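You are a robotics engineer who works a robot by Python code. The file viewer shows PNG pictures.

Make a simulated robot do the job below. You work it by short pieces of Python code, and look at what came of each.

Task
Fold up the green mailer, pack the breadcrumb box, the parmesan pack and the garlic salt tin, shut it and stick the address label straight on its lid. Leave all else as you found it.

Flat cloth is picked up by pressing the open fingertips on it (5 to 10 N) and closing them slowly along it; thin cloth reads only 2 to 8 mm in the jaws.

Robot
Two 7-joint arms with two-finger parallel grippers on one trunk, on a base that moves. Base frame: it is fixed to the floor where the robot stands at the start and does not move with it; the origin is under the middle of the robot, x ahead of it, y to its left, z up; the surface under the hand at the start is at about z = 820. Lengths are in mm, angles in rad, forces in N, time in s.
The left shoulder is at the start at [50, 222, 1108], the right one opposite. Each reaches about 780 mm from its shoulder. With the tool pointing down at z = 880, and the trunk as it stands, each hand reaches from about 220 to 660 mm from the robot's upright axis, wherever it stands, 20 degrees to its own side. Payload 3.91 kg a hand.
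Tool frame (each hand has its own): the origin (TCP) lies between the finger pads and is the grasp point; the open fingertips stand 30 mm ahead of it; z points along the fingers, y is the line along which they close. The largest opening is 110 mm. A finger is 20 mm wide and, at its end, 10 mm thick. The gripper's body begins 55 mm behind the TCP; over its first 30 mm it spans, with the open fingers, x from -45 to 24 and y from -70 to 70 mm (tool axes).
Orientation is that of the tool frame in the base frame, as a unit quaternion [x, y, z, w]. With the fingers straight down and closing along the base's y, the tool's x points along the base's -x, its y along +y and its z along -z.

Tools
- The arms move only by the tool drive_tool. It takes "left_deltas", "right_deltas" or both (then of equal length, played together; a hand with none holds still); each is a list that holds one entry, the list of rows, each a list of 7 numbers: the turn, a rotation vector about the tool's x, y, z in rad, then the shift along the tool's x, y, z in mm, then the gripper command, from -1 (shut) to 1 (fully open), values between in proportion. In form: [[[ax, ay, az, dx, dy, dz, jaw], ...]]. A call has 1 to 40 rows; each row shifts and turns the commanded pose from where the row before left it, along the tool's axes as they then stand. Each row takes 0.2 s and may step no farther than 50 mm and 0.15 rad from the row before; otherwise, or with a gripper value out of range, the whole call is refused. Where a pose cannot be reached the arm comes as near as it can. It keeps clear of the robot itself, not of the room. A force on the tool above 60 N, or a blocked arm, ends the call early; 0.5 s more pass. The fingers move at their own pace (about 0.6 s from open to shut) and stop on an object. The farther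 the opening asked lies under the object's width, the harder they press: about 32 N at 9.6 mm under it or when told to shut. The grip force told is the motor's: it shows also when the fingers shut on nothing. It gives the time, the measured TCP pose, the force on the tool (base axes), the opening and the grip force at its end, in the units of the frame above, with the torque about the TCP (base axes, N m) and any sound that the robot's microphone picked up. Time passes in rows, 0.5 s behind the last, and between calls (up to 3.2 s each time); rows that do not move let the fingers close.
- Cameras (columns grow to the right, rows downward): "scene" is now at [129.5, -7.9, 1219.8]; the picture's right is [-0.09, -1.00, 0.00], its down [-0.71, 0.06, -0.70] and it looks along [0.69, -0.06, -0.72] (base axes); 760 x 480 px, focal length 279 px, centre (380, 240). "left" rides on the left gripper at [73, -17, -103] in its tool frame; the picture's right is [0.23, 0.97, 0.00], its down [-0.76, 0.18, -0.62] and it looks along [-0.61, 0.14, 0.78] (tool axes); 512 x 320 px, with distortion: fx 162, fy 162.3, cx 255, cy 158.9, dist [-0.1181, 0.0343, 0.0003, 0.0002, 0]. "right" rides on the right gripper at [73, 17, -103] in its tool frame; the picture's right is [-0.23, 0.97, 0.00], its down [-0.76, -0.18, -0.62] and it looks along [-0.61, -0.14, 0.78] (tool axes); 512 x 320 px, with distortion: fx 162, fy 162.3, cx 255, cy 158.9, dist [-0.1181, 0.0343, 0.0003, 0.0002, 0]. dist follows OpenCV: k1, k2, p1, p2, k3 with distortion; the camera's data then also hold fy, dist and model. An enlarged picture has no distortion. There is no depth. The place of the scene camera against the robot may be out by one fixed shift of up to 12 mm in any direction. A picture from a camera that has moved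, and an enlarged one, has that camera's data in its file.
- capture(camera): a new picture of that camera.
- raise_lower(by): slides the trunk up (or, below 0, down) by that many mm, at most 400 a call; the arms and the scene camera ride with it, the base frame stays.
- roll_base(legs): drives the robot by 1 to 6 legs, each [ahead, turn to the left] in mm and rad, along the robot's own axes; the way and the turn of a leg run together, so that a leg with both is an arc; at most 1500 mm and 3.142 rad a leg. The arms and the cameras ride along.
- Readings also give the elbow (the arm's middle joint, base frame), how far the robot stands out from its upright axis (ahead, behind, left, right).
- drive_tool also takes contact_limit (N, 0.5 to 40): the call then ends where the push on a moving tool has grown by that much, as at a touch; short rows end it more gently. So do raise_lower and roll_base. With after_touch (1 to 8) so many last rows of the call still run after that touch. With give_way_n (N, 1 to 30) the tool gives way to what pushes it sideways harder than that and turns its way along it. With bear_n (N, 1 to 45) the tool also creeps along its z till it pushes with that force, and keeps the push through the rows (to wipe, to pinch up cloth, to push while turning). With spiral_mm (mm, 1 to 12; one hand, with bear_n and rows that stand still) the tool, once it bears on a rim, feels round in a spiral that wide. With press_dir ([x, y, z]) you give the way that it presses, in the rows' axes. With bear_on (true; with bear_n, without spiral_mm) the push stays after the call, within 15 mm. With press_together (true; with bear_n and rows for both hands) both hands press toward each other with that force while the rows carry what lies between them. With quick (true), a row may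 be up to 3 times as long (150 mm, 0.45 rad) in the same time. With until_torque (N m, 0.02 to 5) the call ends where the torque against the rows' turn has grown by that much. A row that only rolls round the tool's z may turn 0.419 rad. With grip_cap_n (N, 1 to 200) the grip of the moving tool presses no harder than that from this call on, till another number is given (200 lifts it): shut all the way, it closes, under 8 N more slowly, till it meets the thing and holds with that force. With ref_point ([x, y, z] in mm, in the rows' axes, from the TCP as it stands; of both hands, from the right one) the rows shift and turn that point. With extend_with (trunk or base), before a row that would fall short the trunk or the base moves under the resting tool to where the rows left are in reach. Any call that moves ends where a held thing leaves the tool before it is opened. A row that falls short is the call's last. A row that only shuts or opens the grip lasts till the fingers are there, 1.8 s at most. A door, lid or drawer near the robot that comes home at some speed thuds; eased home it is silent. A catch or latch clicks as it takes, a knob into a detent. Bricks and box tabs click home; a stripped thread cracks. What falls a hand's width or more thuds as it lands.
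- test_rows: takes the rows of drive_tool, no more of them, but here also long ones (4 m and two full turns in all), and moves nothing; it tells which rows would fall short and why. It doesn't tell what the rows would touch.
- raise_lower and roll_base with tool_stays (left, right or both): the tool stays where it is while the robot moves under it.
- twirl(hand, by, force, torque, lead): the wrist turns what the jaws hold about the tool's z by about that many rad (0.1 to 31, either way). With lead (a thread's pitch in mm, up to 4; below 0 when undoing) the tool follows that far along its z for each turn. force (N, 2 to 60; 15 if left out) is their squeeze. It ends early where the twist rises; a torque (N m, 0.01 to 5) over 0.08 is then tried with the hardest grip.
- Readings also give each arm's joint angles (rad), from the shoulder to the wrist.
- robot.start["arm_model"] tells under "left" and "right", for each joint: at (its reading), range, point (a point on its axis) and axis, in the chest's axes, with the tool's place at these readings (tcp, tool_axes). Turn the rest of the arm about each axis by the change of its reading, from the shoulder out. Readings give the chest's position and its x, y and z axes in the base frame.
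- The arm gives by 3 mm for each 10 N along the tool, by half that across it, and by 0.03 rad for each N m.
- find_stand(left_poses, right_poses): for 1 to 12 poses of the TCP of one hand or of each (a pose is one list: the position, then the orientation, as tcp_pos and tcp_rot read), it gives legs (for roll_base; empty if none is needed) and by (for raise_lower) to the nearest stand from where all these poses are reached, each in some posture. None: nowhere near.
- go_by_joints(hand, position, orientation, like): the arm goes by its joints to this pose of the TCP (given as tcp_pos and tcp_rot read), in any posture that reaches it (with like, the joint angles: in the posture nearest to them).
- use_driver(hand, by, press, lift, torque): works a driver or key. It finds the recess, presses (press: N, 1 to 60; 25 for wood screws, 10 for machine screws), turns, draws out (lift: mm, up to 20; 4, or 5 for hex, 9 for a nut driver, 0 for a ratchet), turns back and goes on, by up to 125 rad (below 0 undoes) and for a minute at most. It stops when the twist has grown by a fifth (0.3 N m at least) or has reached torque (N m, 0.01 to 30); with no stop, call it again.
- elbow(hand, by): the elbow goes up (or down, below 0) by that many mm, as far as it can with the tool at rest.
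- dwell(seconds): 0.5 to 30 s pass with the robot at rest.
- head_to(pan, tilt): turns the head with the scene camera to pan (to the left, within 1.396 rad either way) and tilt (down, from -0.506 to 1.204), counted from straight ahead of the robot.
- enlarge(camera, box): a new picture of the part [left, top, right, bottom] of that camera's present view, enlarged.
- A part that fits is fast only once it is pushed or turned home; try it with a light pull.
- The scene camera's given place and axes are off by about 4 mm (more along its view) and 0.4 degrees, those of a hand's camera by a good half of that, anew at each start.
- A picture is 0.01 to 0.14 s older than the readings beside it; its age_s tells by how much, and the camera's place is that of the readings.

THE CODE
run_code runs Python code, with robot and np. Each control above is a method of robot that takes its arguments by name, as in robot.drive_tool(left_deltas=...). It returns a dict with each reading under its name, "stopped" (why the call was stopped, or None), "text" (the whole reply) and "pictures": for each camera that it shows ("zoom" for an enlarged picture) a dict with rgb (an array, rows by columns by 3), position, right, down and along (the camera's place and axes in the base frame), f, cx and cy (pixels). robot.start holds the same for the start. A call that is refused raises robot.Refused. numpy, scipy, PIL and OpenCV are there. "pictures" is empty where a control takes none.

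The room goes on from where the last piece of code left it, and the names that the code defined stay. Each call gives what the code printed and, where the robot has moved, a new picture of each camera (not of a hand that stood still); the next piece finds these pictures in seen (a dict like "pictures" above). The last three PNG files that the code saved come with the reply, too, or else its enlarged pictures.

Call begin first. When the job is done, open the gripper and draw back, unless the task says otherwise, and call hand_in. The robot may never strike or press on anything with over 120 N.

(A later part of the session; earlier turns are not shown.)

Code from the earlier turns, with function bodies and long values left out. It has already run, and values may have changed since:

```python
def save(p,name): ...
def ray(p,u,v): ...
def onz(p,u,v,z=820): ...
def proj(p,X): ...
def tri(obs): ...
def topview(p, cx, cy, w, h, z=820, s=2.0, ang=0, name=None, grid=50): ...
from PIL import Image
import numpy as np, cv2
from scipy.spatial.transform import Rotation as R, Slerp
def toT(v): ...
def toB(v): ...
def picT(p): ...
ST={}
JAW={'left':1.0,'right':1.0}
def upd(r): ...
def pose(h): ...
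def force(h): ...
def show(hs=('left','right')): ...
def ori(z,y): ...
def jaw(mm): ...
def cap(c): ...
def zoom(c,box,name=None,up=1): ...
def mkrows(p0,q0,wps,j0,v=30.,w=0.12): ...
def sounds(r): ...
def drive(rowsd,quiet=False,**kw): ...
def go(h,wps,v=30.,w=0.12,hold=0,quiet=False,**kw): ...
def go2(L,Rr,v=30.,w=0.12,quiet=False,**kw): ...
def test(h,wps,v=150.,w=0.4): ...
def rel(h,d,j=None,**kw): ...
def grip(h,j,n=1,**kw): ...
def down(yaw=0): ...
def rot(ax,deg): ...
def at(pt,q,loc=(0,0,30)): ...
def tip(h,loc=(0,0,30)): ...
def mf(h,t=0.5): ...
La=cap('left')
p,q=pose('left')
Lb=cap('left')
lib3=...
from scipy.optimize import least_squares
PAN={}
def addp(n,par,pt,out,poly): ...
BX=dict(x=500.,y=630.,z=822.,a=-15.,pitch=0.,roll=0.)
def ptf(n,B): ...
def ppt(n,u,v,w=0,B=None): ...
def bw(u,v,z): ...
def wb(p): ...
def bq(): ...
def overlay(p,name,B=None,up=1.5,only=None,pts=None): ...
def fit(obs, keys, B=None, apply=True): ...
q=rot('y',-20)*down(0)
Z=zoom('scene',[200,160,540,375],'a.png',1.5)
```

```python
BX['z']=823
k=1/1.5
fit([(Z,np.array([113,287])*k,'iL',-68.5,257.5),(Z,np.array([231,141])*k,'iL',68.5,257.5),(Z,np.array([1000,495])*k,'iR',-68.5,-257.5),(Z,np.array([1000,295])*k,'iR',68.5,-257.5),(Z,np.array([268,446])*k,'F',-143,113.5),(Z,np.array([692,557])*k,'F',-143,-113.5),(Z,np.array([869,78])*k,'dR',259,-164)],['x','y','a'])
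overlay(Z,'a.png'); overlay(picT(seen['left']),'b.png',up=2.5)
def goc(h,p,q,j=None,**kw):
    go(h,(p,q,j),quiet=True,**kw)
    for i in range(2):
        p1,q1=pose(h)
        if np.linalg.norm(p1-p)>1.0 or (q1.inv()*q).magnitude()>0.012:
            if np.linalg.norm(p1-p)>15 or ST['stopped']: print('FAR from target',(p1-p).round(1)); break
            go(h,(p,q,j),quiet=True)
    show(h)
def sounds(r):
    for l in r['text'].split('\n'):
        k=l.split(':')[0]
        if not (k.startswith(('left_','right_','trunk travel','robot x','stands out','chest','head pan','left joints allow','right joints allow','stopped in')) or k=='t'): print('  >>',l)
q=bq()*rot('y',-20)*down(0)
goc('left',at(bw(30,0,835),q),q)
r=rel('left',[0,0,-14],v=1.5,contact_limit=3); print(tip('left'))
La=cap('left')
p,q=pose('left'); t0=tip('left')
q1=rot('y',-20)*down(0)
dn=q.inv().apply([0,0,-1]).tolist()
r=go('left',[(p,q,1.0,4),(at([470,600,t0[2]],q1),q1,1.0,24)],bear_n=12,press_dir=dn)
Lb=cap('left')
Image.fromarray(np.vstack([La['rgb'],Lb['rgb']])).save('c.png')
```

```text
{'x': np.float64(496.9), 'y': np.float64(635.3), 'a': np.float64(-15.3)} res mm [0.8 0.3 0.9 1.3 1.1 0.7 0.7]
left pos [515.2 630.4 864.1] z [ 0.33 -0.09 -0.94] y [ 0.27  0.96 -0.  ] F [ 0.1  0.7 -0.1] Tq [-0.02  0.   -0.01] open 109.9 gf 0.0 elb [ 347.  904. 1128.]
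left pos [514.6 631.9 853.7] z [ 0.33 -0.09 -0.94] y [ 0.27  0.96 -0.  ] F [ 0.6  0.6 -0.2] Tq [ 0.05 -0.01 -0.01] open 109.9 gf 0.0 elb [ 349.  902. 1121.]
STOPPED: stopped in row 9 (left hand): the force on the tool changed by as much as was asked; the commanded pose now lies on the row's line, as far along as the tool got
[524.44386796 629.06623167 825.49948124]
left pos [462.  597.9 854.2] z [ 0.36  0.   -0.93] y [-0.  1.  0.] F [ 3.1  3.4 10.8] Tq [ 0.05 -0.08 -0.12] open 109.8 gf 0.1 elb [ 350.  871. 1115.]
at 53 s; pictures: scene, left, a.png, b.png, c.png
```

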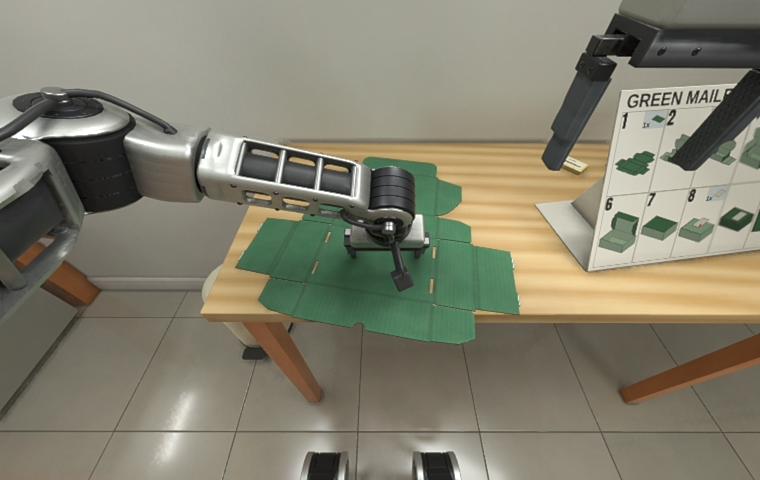

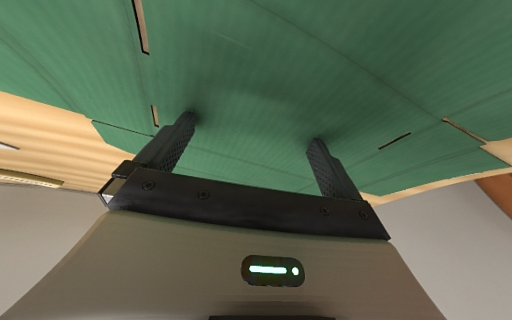

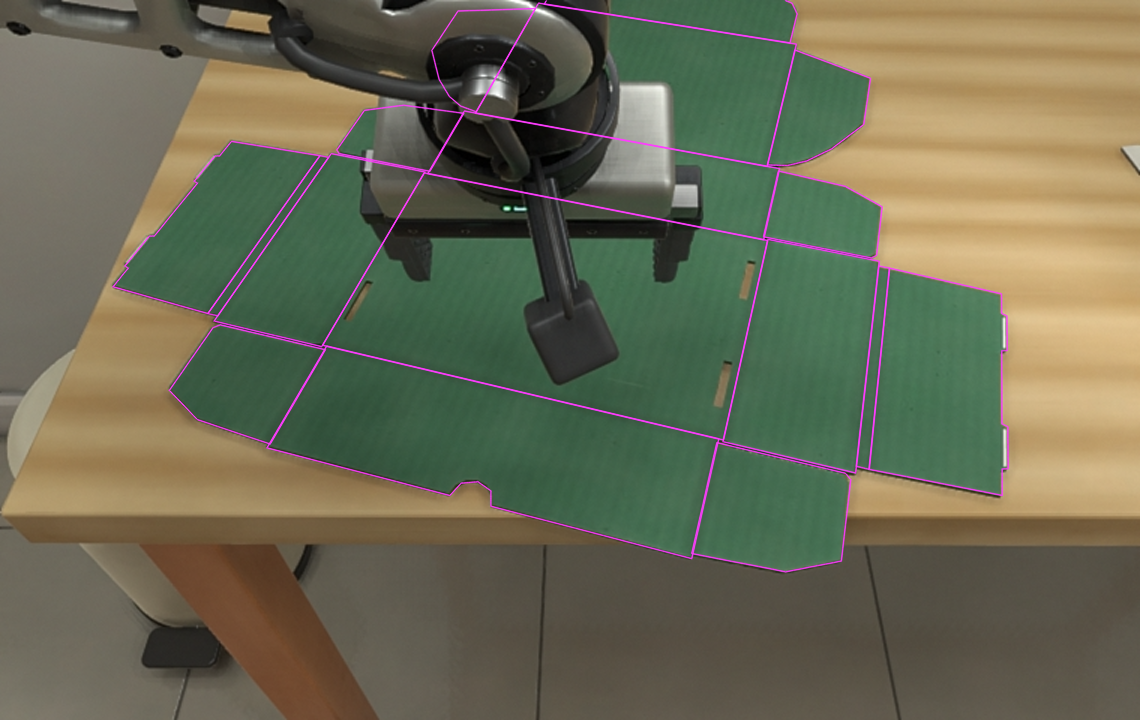

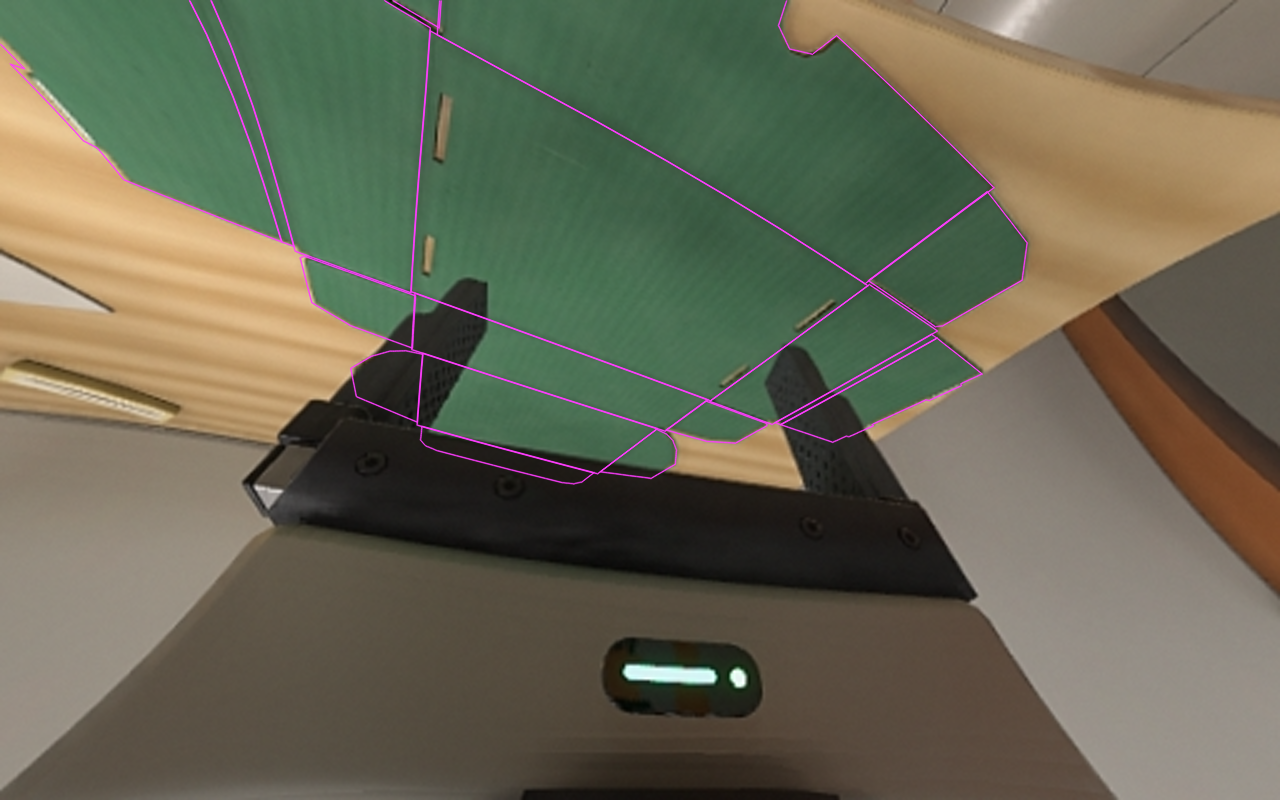

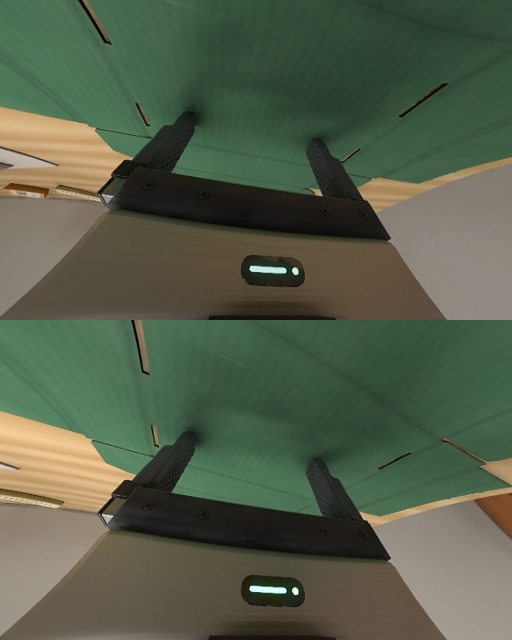

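```python
lib4 = r'''
from scipy.optimize import minimize
from scipy.ndimage import map_coordinates, gaussian_filter
def cls(p):
    im=p['rgb'].astype(float); r,g,b=im[...,0],im[...,1],im[...,2]; s=r+g+b+15
    gr=np.clip(((g-r)/s-0.02)/0.05,0,1); wd=np.clip(((r-b)/s-0.05)/0.05,0,1)*np.clip(((r-g)/s)/0.03,0,1)
    return gr,wd
OUT={'iL':[(-71.5,191.5),(-68.5,257.5),(68.5,257.5),(71.5,191.5)],'iR':[(-71.5,-191.5),(-68.5,-257.5),(68.5,-257.5),(71.5,-191.5)],
 'F':[(-143,113.5),(-143,-113.5)],'eFL':[(-80,183),(-125,183),(-137.5,158),(-140.5,113)],'eFR':[(-80,-183),(-125,-183),(-137.5,-158),(-140.5,-113)],
 'eBL':[(80,183),(124,183),(137,158),(140,113)],'eBR':[(80,-183),(124,-183),(137,-158),(140,-113)],
 'dL':[(155,130),(172,145),(204,164),(259,164),(279,105)],'dR':[(155,-130),(172,-145),(204,-164),(259,-164),(279,-105)],
 'tuck':[(287,100),(328,100),(342,94),(348,80),(348,-80),(342,-94),(328,-100),(287,-100)],
 'oL':[(-75.5,120),(-75.5,185),None,(75.5,120),(75.5,185)],'oR':[(-75.5,-120),(-75.5,-185),None,(75.5,-120),(75.5,-185)]}
def autofit(pics,keys=('x','y','a'),panels=('iL','iR','F','eFL','eFR','eBL','eBR','dL','dR','tuck'),scales=(16,8,4,2)):
    if isinstance(pics,dict): pics=[pics]
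    S={}
    for n in panels:
        c=PAN[n]['poly'].mean(0)[:2]; pts=[];nr=[]
        for a,b in zip(OUT[n][:-1],OUT[n][1:]):
            if a is None or b is None: continue
            a=np.array(a,float);b=np.array(b,float);L=np.linalg.norm(b-a); t=(b-a)/L; m=np.array([t[1],-t[0]])
            if m@((a+b)/2-c)<0: m=-m
            for s in np.arange(2,L-1,4): pts.append([*(a+t*s),0]); nr.append([*m,0])
        S[n]=(np.array(pts),np.array(nr))
    C=[cls(p) for p in pics]; B=dict(BX)
    for sc in scales:
        def cost(x):
            for k,v in zip(keys,x): B[k]=v
            tot=0
            for n in panels:
                q,t=ptf(n,B); P,N=S[n]
                for p,(gr,wd) in zip(pics,C):
                    gi=0;wo=0
                    for f in(0.15,0.45,0.75,1.0):
                        a=proj(p,q.apply(P-N*sc*f)+t); b=proj(p,q.apply(P+N*sc*f)+t)
                        gi=gi+map_coordinates(gr,[a[:,1],a[:,0]],order=1); wo=wo+map_coordinates(wd,[b[:,1],b[:,0]],order=1)
                    tot+=(gi*wo).sum()/16
            return -tot
        x0=np.array([B[k] for k in keys]); st=np.array([sc*(0.6 if k in 'xyz' else 0.25 if k=='a' else 0.6) for k in keys])
        s=minimize(cost,x0,method='Nelder-Mead',options=dict(initial_simplex=np.vstack([x0,x0+np.diag(st)]),xatol=0.1,fatol=0.2)); cost(s.x)
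    BX.update({k:float(B[k]) for k in keys}); print({k:round(BX[k],1) for k in keys},'score',round(-s.fun))
'''
open('/workdir/lib4.py','w').write(lib4); exec(lib4)
rel('left',[0,0,20],quiet=True)
BX.update(x=462,y=612,a=-7)
Z=zoom('scene',[200,150,560,375]); autofit(Z); overlay(Z,'a.png')
qh=bq()*rot('x',-35)*down(0)
print(qh.as_matrix().round(2))
test('left',(at(bw(20,60,835),qh),qh))
qf=bq()*rot('y',-40)*down(0)
test('right',[(at(bw(-150,-40,950),qf),qf),(at(bw(-150,-40,800),qf),qf),(at(bw(-70,-40,880),qf),qf),(at(bw(-30,-40,860),qf),qf)]);
```

```text
{'x': 464.7, 'y': 614.9, 'a': -10.6} score 154
[[-0.98  0.15 -0.11]
 [ 0.18  0.81 -0.56]
 [ 0.   -0.57 -0.82]]
left 2 rows: every row is in reach
right 5 rows: every row is in reach
at 53 s; pictures: scene, left, a.png
```

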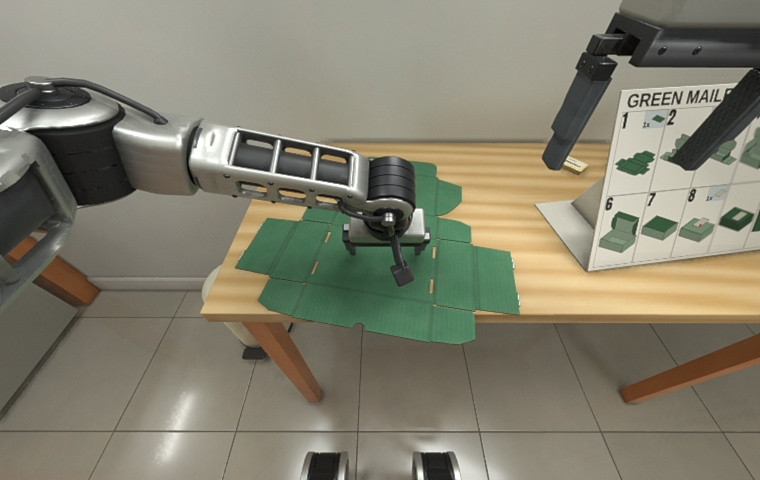

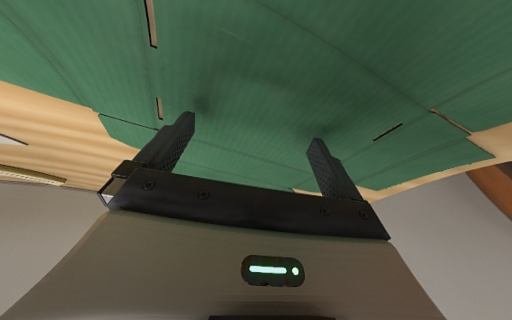

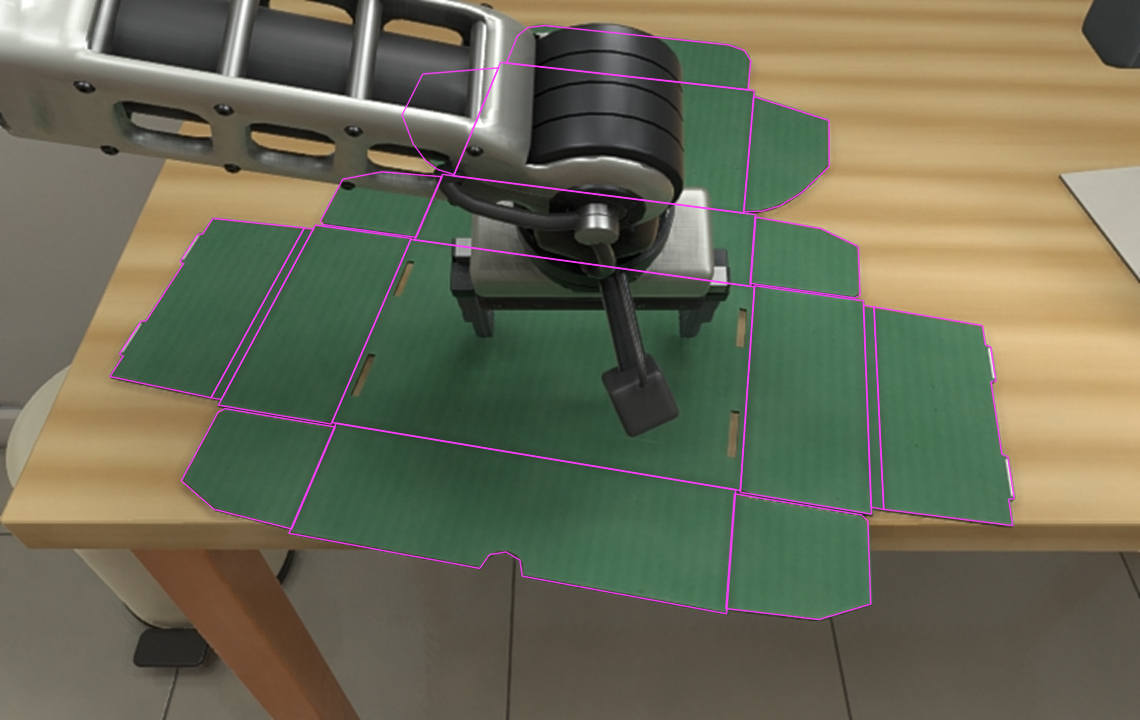

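```python
def press(h,n=14,search=14,on=True):
    r=rel(h,[0,0,-search],v=1.5,contact_limit=3,quiet=True)
    if not r['stopped']: print('no touch!'); show(h); return False
    p,q=pose(h); dn=q.inv().apply([0,0,-1]).tolist()
    print('touch at tip',tip(h).round(1))
    drive({h:[[0,0,0,0,0,0,JAW[h]]]*5},bear_n=n,press_dir=dn,bear_on=on)
    return True
go('left',(at(bw(20,55,870),qh),qh,-1.0),quiet=True)
goc('left',at(bw(20,55,837),qh),qh)
press('left',14)
CF=(-10,0,30)
go('right',[(at(bw(-175,-110,960),qf,CF),qf,-1.0),(at(bw(-170,-45,860),qf,CF),qf)],quiet=True)
goc('right',at(bw(-165,-45,815),qf,CF),qf)
show('left')
```

```text
left pos [496.8 682.4 860.8] z [-0.11 -0.57 -0.81] y [ 0.15  0.8  -0.58] F [ 0.   0.3 -0.1] Tq [0.01 0.01 0.02] open 0.0 gf 24.5 elb [ 305.  977. 1068.]
touch at tip [494.4 664.2 828.6]
left pos [497.7 681.3 851. ] z [-0.11 -0.57 -0.81] y [ 0.15  0.8  -0.58] F [-3.7  2.3 14.6] Tq [-0.05  0.11  0.  ] open 0.0 gf 24.7 elb [ 306.  977. 1063.]
  >> right hand out of reach, approached as far as the arm can: row 5 (row 5: joint 4 at its end (1 is at the shoulder); short by 15.0 mm and 0.052 rad)
  >> right hand out of reach, approached as far as the arm can: row 1 (row 1: joint 4 at its end (1 is at the shoulder); short by 21.0 mm and 0.035 rad)
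FAR from target [  34.4 -131.5  217.9]
right pos [ 302.2  474.3 1049.5] z [ 0.34 -0.05 -0.94] y [ 0.09  1.   -0.02] F [ 0.   0.2 -0.3] Tq [-0.03 -0.03  0.01] open 0.0 gf 25.1 elb [ 287.  198. 1213.]
left pos [497.8 681.3 851. ] z [-0.11 -0.57 -0.81] y [ 0.15  0.8  -0.58] F [-3.5  2.9 13.8] Tq [-0.05  0.1  -0.06] open 0.0 gf 24.1 elb [ 306.  977. 1063.]
at 63 s; pictures: scene, right, left
```

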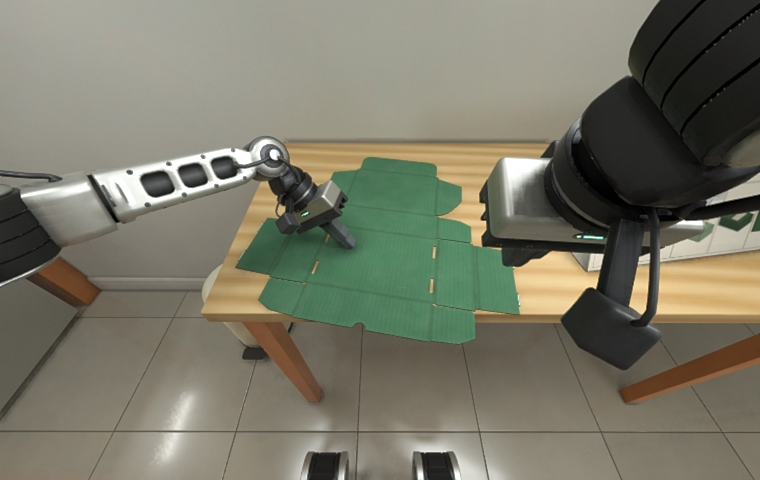

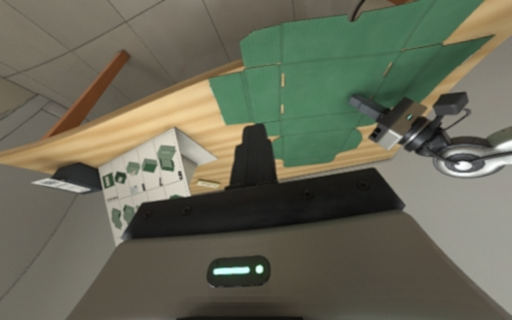

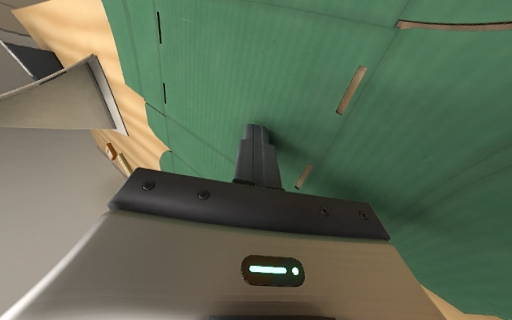

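```python
w=[(at(bw(-110,-110,930),qf,CF),bq()*rot('y',-20)*down(0),-1.0),(at(bw(-165,-45,870),qf,CF),qf)]
r=test('right',w,v=30,w=0.12)
if 'every row' in r['text']:
    go('right',w,quiet=True)
    goc('right',at(bw(-165,-45,815),qf,CF),qf)
print(ST['right_joint angles'])
```

```text
right 8 rows: every row is in reach
right pos [267.1 604.3 833. ] z [ 0.63 -0.12 -0.77] y [0.19 0.98 0.  ] F [ 0.5 -0.2  0.5] Tq [ 0.03 -0.    0.03] open 0.0 gf 25.4 elb [ 343.  470. 1124.]
[1.538, -0.251, -2.229, 2.171, -2.264, 1.717, -0.358]
at 67 s; pictures: scene, right
```

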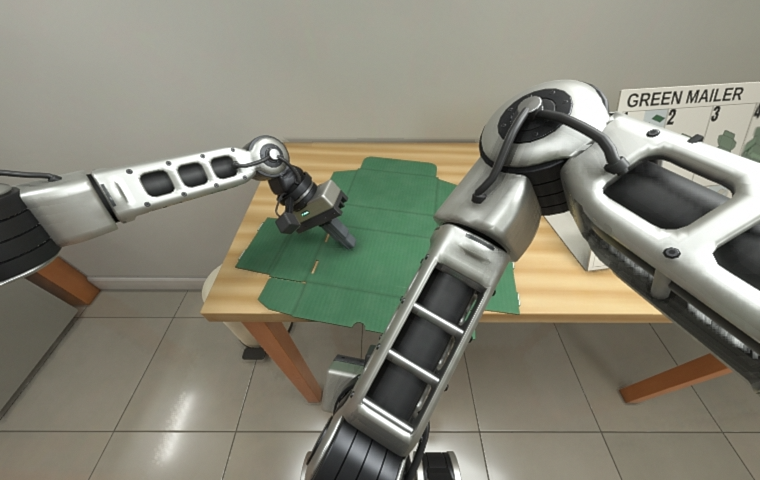

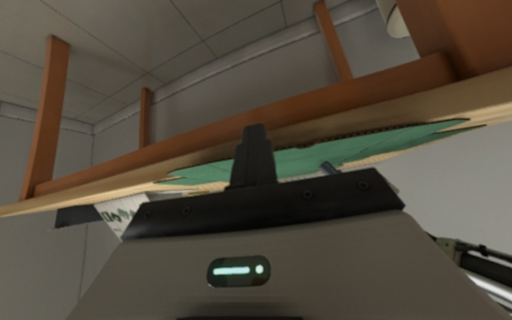

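```python
def fpath(th,phi=50,s=10):
    t=np.radians(th); f=np.radians(phi)
    E=np.array([-74.5-68.5*np.cos(t)-1.5*np.sin(t),822+68.5*np.sin(t)-1.5*np.cos(t)])
    if th<phi: c=E+s*np.array([np.cos(f),-np.sin(f)])
    else: c=E+s*np.array([np.cos(t),-np.sin(t)])
    return c
def FP(th,v=-45): 
    c=fpath(th); return (at(bw(c[0],v,c[1]),qf,CF),qf)
go('right',[(at(bw(-158,-45,800),qf,CF),qf),(at(bw(-137,-45,803),qf,CF),qf)],v=10)
print('f0',mf('right',1.0))
for th in(10,25,40,60):
    go('right',[FP(th-7),FP(th)],v=5,quiet=True); print(th,mf('right',1.0).round(2),force('left').round(1),wb(tip('right',CF)).round(1))
zoom('left',[200,0,512,195],'a.png',2);
```

```text
right pos [296.2 599.5 818.4] z [ 0.63 -0.11 -0.77] y [0.17 0.98 0.  ] F [1.3 0.2 1. ] Tq [ 0.02 -0.   -0.03] open 0.0 gf 24.5 elb [ 348.  458. 1129.]
f0 [-0.12213371  0.07129766 -0.9       ]
10 [-2.2  -0.27 -2.3 ] [-1.7  2.4 13.5] [-137.4  -44.1  826.6]
25 [-3.17 -0.52 -4.2 ] [ 1.2 -0.2 14.2] [-131.5  -45.9  841.8]
40 [-2.76 -0.52 -2.7 ] [ 1.3 -0.8 12.7] [-121.   -44.2  854.7]
60 [-2.55  0.26 -2.6 ] [ 2.1 -1.9 12.3] [-105.1  -44.3  873.9]
at 79 s; pictures: scene, right, a.png
```

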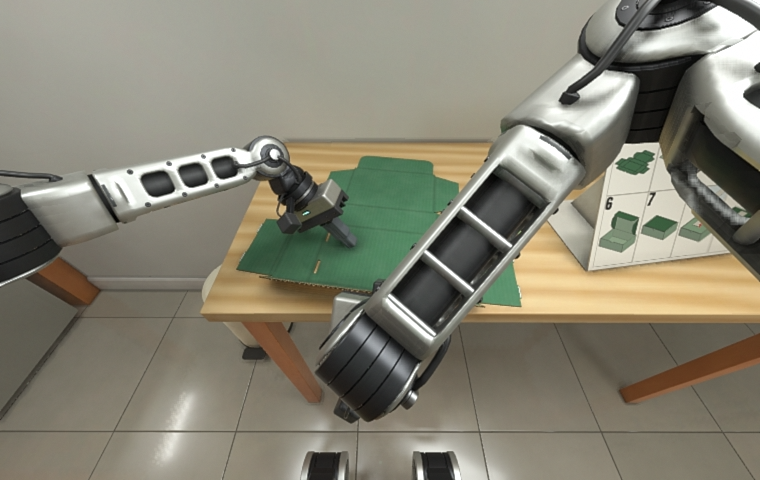

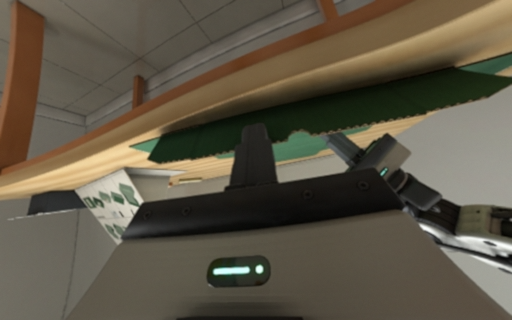

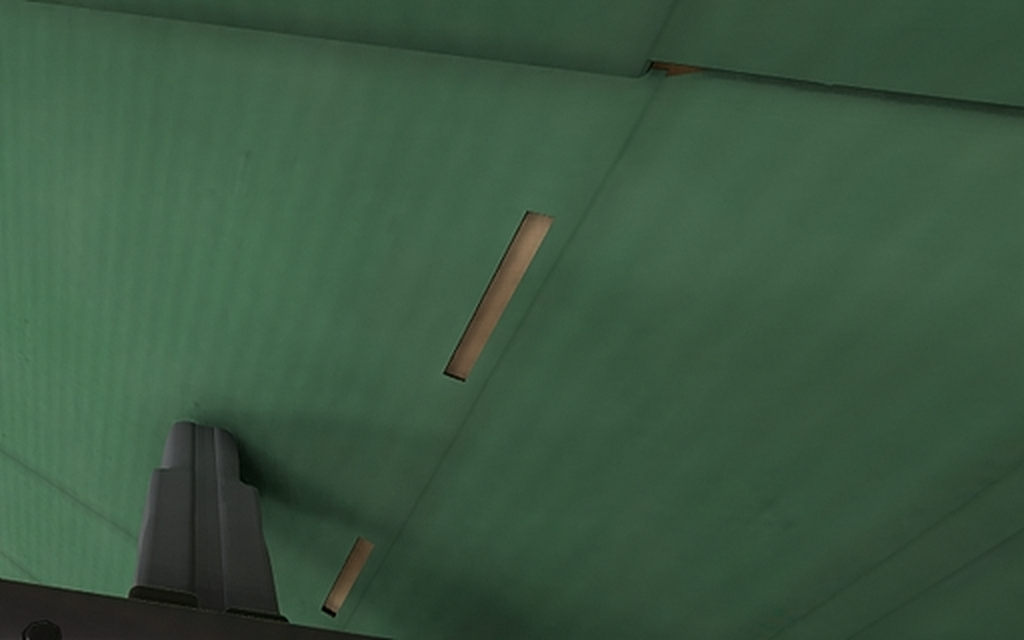

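```python
Z=zoom('scene',[200,150,560,375]); BX['a']=-7; autofit(Z,panels=('iL','iR','eBL','eBR','dL','dR','tuck'))
BX['F']=52; overlay(Z,'a.png')
rel('right',[-45,0,10],v=10,quiet=True)
p,q=pose('right'); go('right',(p+[10,-120,70],q))
Z=zoom('scene',[200,150,560,375]); BX['F']=35; overlay(Z,'b.png'); overlay(cap('right'),'c.png',up=2.5);
```

```text
{'x': 470.1, 'y': 611.7, 'a': -8.4} score 81
  >> right hand out of reach, approached as far as the arm can: row 3 (row 3: joint 4 at its end (1 is at the shoulder); short by 21.0 mm and 0.0 rad)
right pos [288.  538.9 931.9] z [ 0.64 -0.12 -0.76] y [0.18 0.98 0.  ] F [-0.4  0.4  0.3] Tq [ 0.01 -0.02 -0.02] open 0.0 gf 25.2 elb [ 350.  385. 1215.]
at 82 s; pictures: scene, right, a.png, b.png, c.png
```

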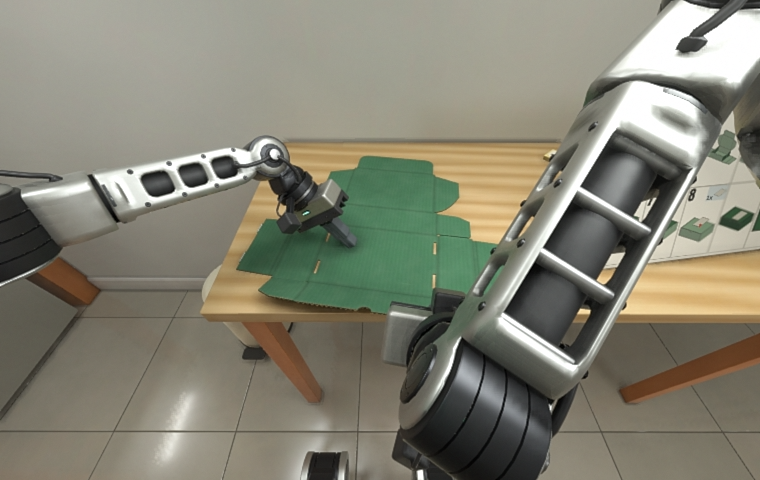

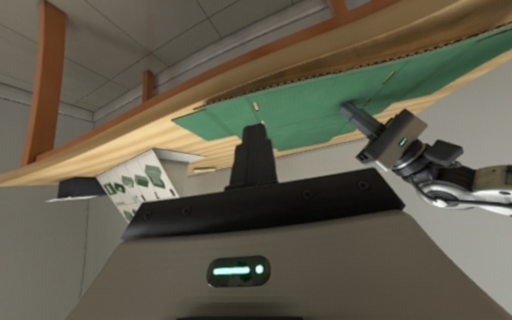

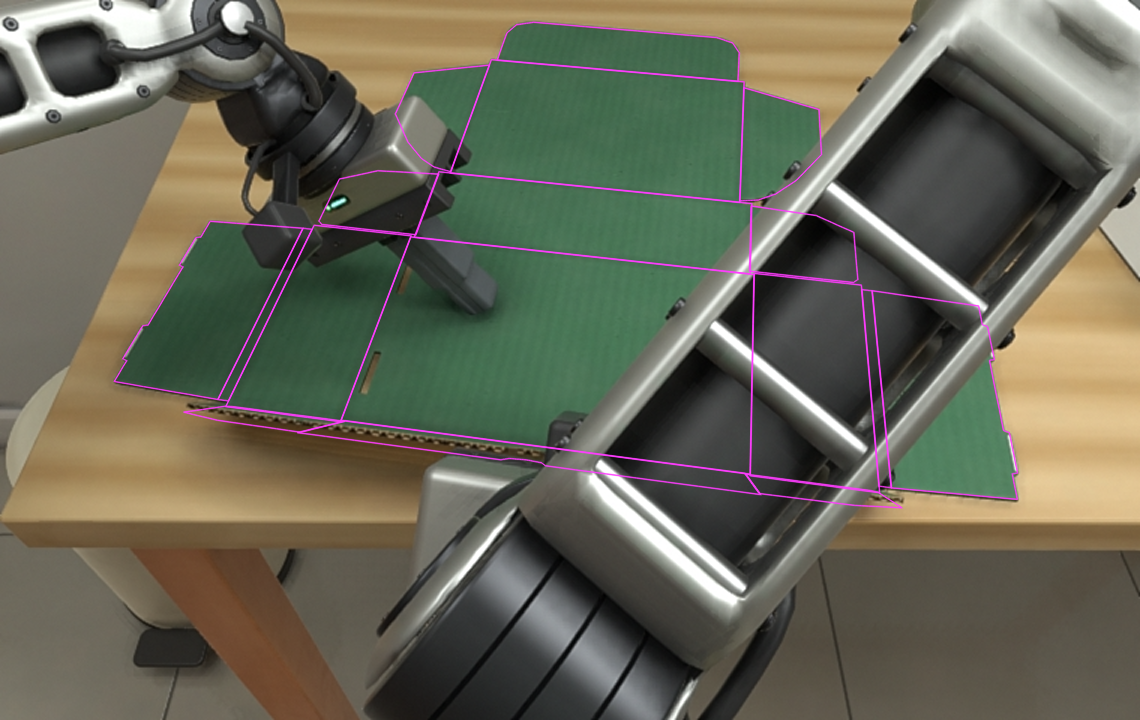

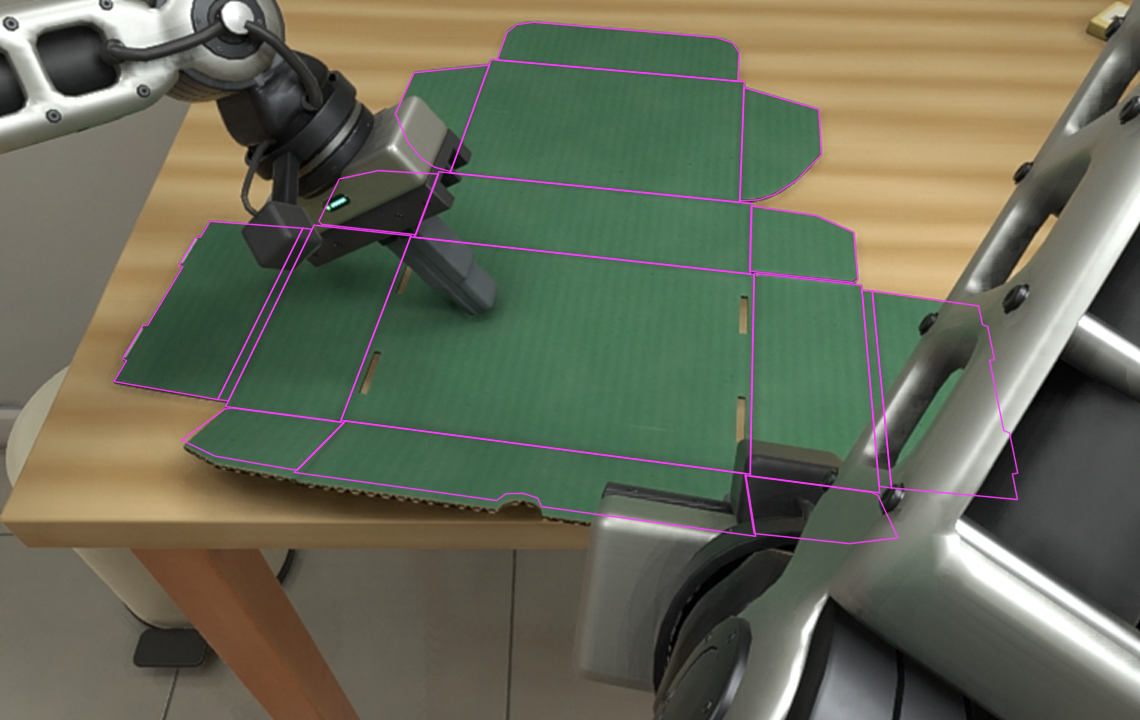

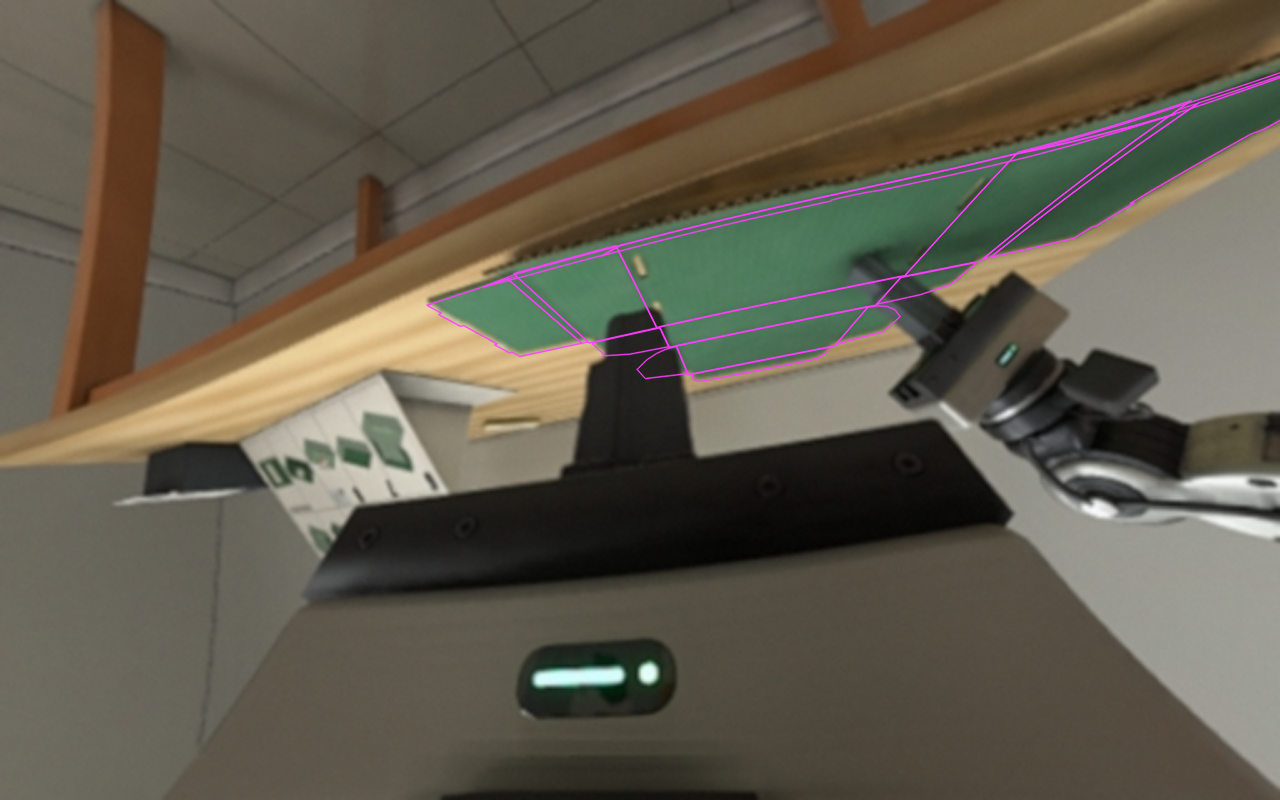

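```python
BX['F']=30
rel('left',[0,10,40],quiet=True)
qh=bq()*down(175)
w=[(at(bw(40,20,900),bq()*down(0)),bq()*down(0),0.8),(at(bw(40,10,900),bq()*down(90)),bq()*down(90)),(at(bw(25,0,860),qh),qh)]
r=test('left',w,v=30,w=0.12)
if 'every row' in r['text']:
    go('left',w,quiet=True)
    goc('left',at(bw(25,0,832),qh),qh)
    press('left',16)
print(ST['left_joint angles'])
```

```text
left 33 rows: every row is in reach
left pos [495.7 604.5 862.3] z [ 0. -0. -1.] y [-0.23 -0.97  0.  ] F [-0.3  0.3 -0.4] Tq [ 0.02 -0.01 -0.02] open 99.5 gf 0.1 elb [ 357.  849. 1131.]
touch at tip [496.9 605.8 822.9]
left pos [496.8 605.8 852.7] z [ 0.  0. -1.] y [-0.23 -0.97 -0.  ] F [-1.8  3.  16.6] Tq [0.17 0.03 0.  ] open 99.5 gf 0.0 elb [ 356.  843. 1126.]
[1.508, 0.117, -1.848, 1.229, -1.536, 1.279, 0.88]
at 95 s; pictures: scene, left
```

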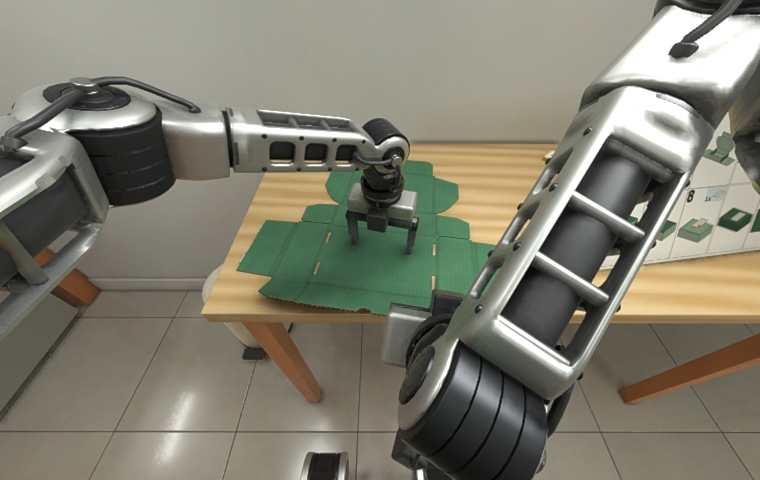

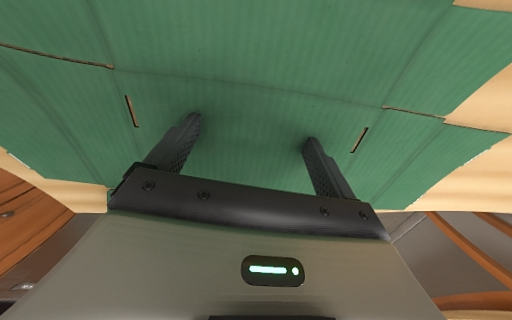

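```python
qf=bq()*rot('y',-40)*down(0)
go('right',[(at(bw(-155,-25,880),qf,CF),qf)],quiet=True)
goc('right',at(bw(-152,-25,836),qf,CF),qf)
go('right',FP(20,-25),v=6,quiet=True)
for ths in([30,40,50,60],[70,80,90],[100,110],[118,126]):
    r=go('right',[FP(t,-25) for t in ths],v=5,quiet=True); print(ths[-1],mf('right',1.0).round(2),force('left').round(1),wb(tip('right',CF)).round(1))
    if r['stopped']: break
```

```text
right pos [289.1 613.4 851.7] z [ 0.63 -0.1  -0.77] y [0.15 0.99 0.  ] F [ 0.2 -0.4 -0.1] Tq [ 0.02 -0.   -0.01] open 0.0 gf 25.2 elb [ 347.  463. 1154.]
60 [-2.99  0.35 -0.8 ] [-1.2  1.8 16. ] [-107.5  -23.9  871.6]
90 [-3.09  0.74  0.9 ] [-1.   2.3 17.3] [-75.4 -23.9 881.8]
110 [-3.11  2.39  1.4 ] [-0.3  0.7 16.8] [-56.9 -26.4 878. ]
126 [-3.61 -0.02  2.1 ] [-0.1  2.8 17.2] [-40.4 -25.1 871.5]
at 110 s; pictures: scene, right
```

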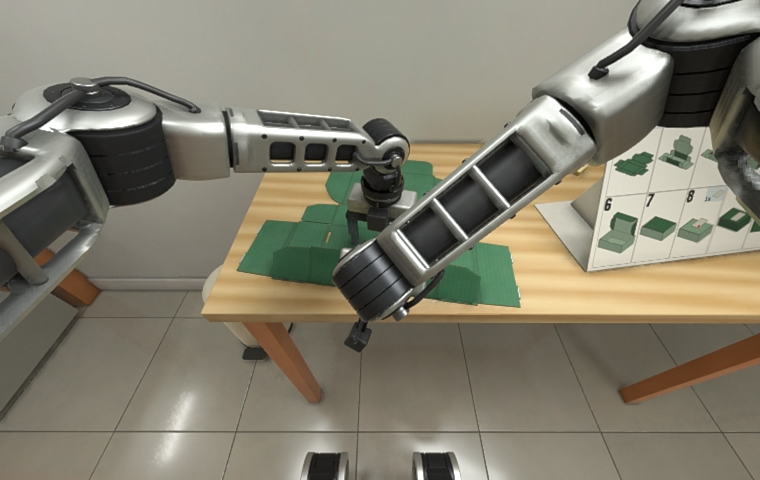

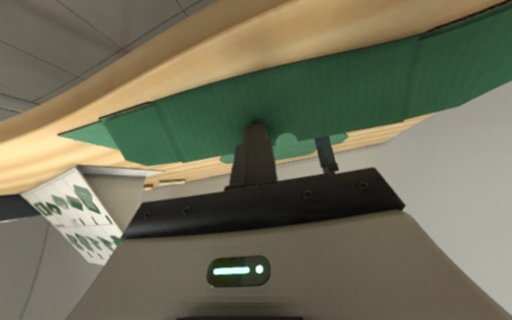

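```python
Z=zoom('scene',[220,170,540,350]); BX['F']=126; overlay(Z,'a.png')
go('right',[FP(t,-25) for t in(115,100,85,70)],v=8,quiet=True)
q=bq()*rot('y',-15)*down(0)
go('right',[(at(bw(-125,-40,920),qf,CF),qf),(at(bw(-110,-260,930),q,CF),q)])
Z=zoom('scene',[220,170,540,350]); BX['F']=90; overlay(Z,'b.png'); overlay(cap('right'),'c.png',up=2.5);
```

```text
>> right hand out of reach, approached as far as the arm can: row 5 (row 5: joint 4 at its end (1 is at the shoulder); short by 11.0 mm and 0.017 rad)
right pos [314.4 517.2 943.6] z [ 0.52 -0.08 -0.85] y [ 0.14  0.99 -0.  ] F [-0.2  0.7 -0.9] Tq [-0.01 -0.02 -0.01] open 0.0 gf 25.1 elb [ 335.  305. 1242.]
at 113 s; pictures: scene, right, a.png, b.png, c.png
```

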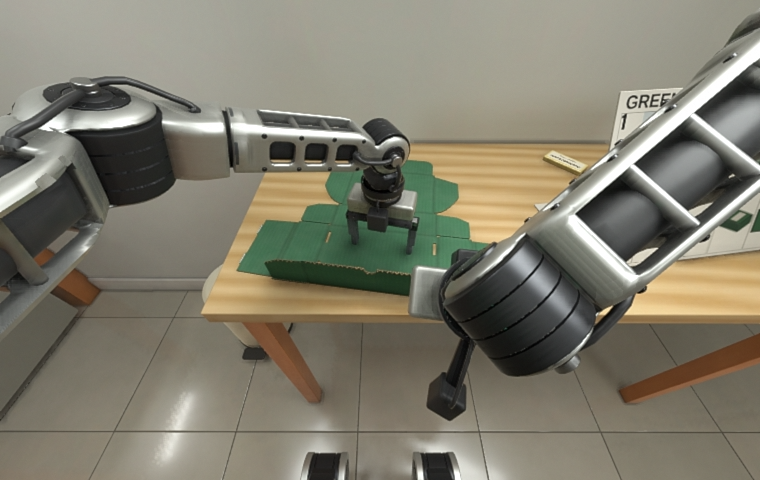

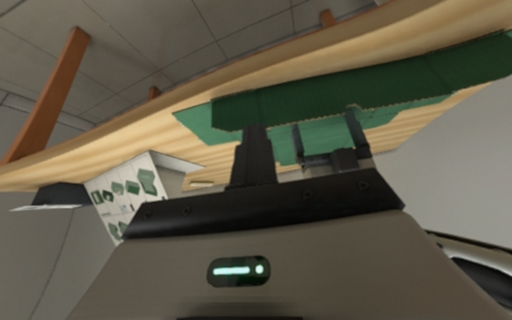

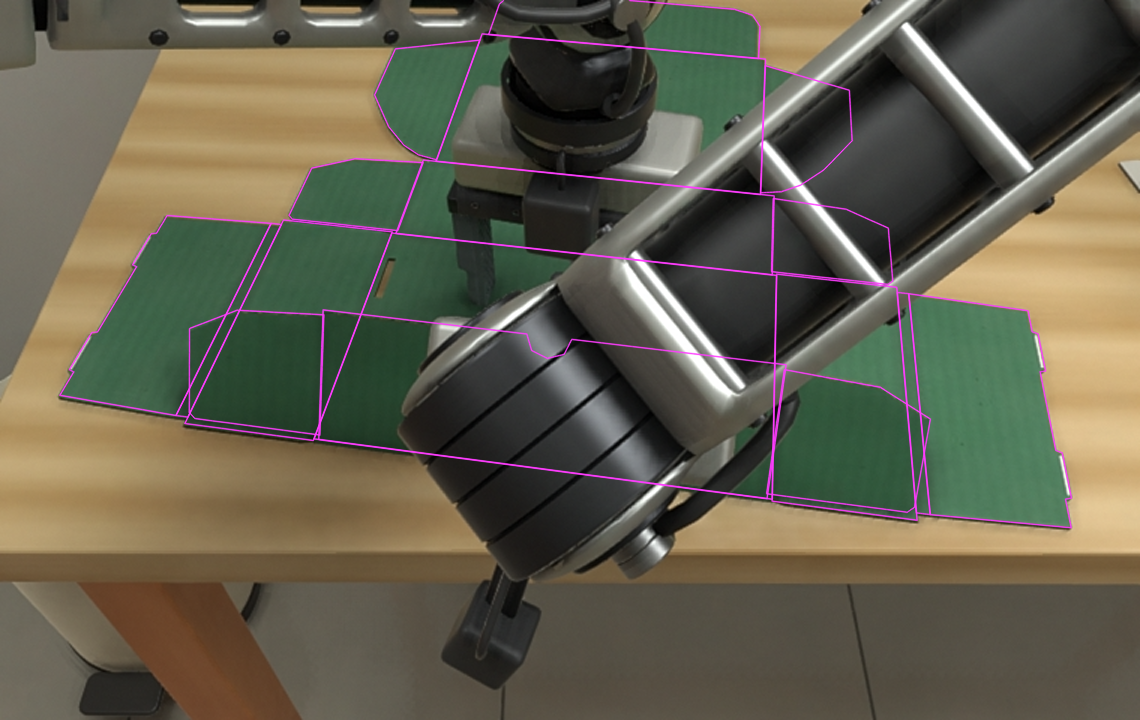

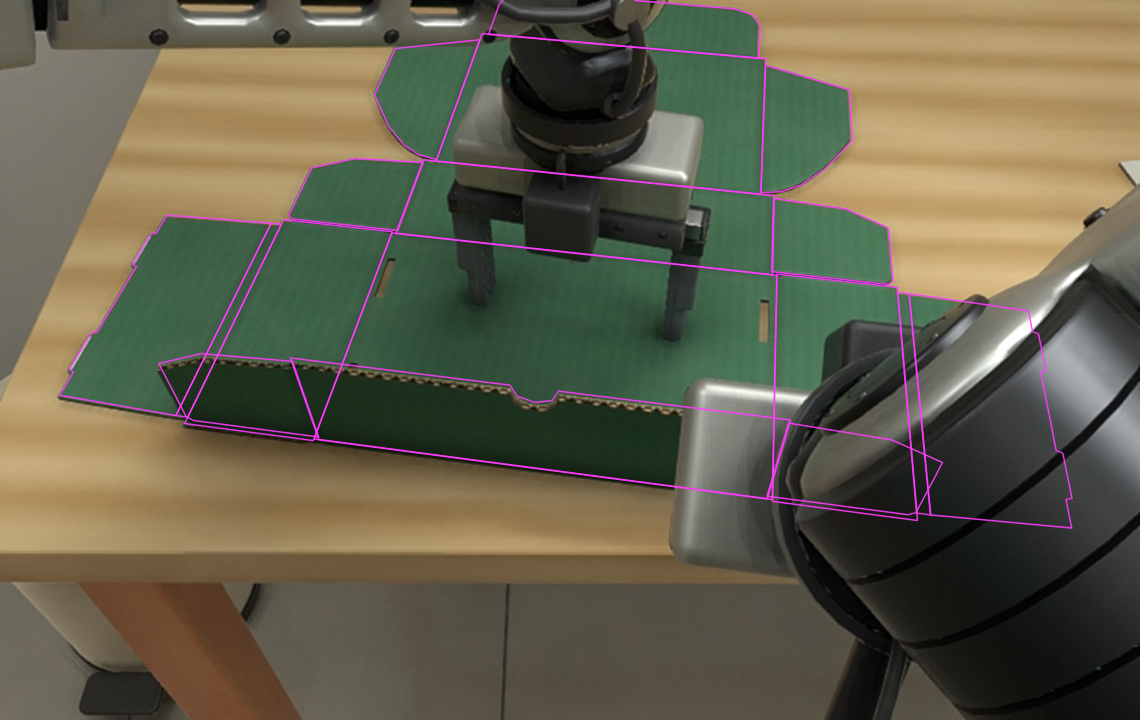

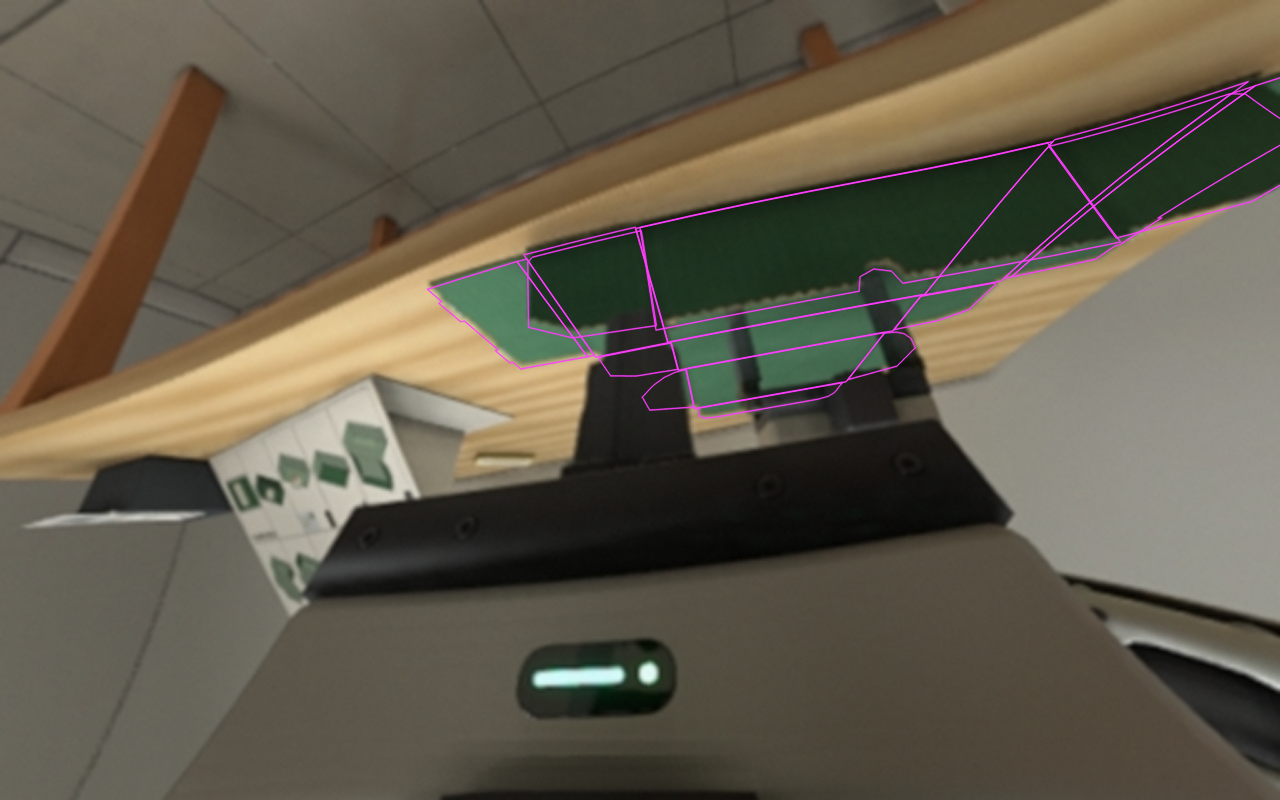

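```python
BX['z']=821.5
go('right',[([370,480,980],down(-10)),([380,360,1000],down(-45))])
rel('left',[0,0,95],j=jaw(36),quiet=True)
q=bq()*down(90)
go('left',(at(bw(-74.5,0,915),q),q),quiet=True)
goc('left',at(bw(-74.5,0,905),q),q)
overlay(cap('left'),'a.png',up=2.5);
```

```text
right pos [ 380.1  363.5 1000.5] z [-0.  0. -1.] y [0.71 0.71 0.  ] F [-0.6  0.3 -0.4] Tq [ 0.01 -0.04 -0.02] open 0.0 gf 25.0 elb [ 207.  134. 1224.]
left pos [396.8 622.3 935.7] z [-0.    0.01 -1.  ] y [-0.99  0.15  0.  ] F [ 1.  -0.5  0.6] Tq [ 0.05 -0.01 -0.02] open 35.9 gf 0.0 elb [ 348.  903. 1172.]
at 121 s; pictures: scene, right, left, a.png
```

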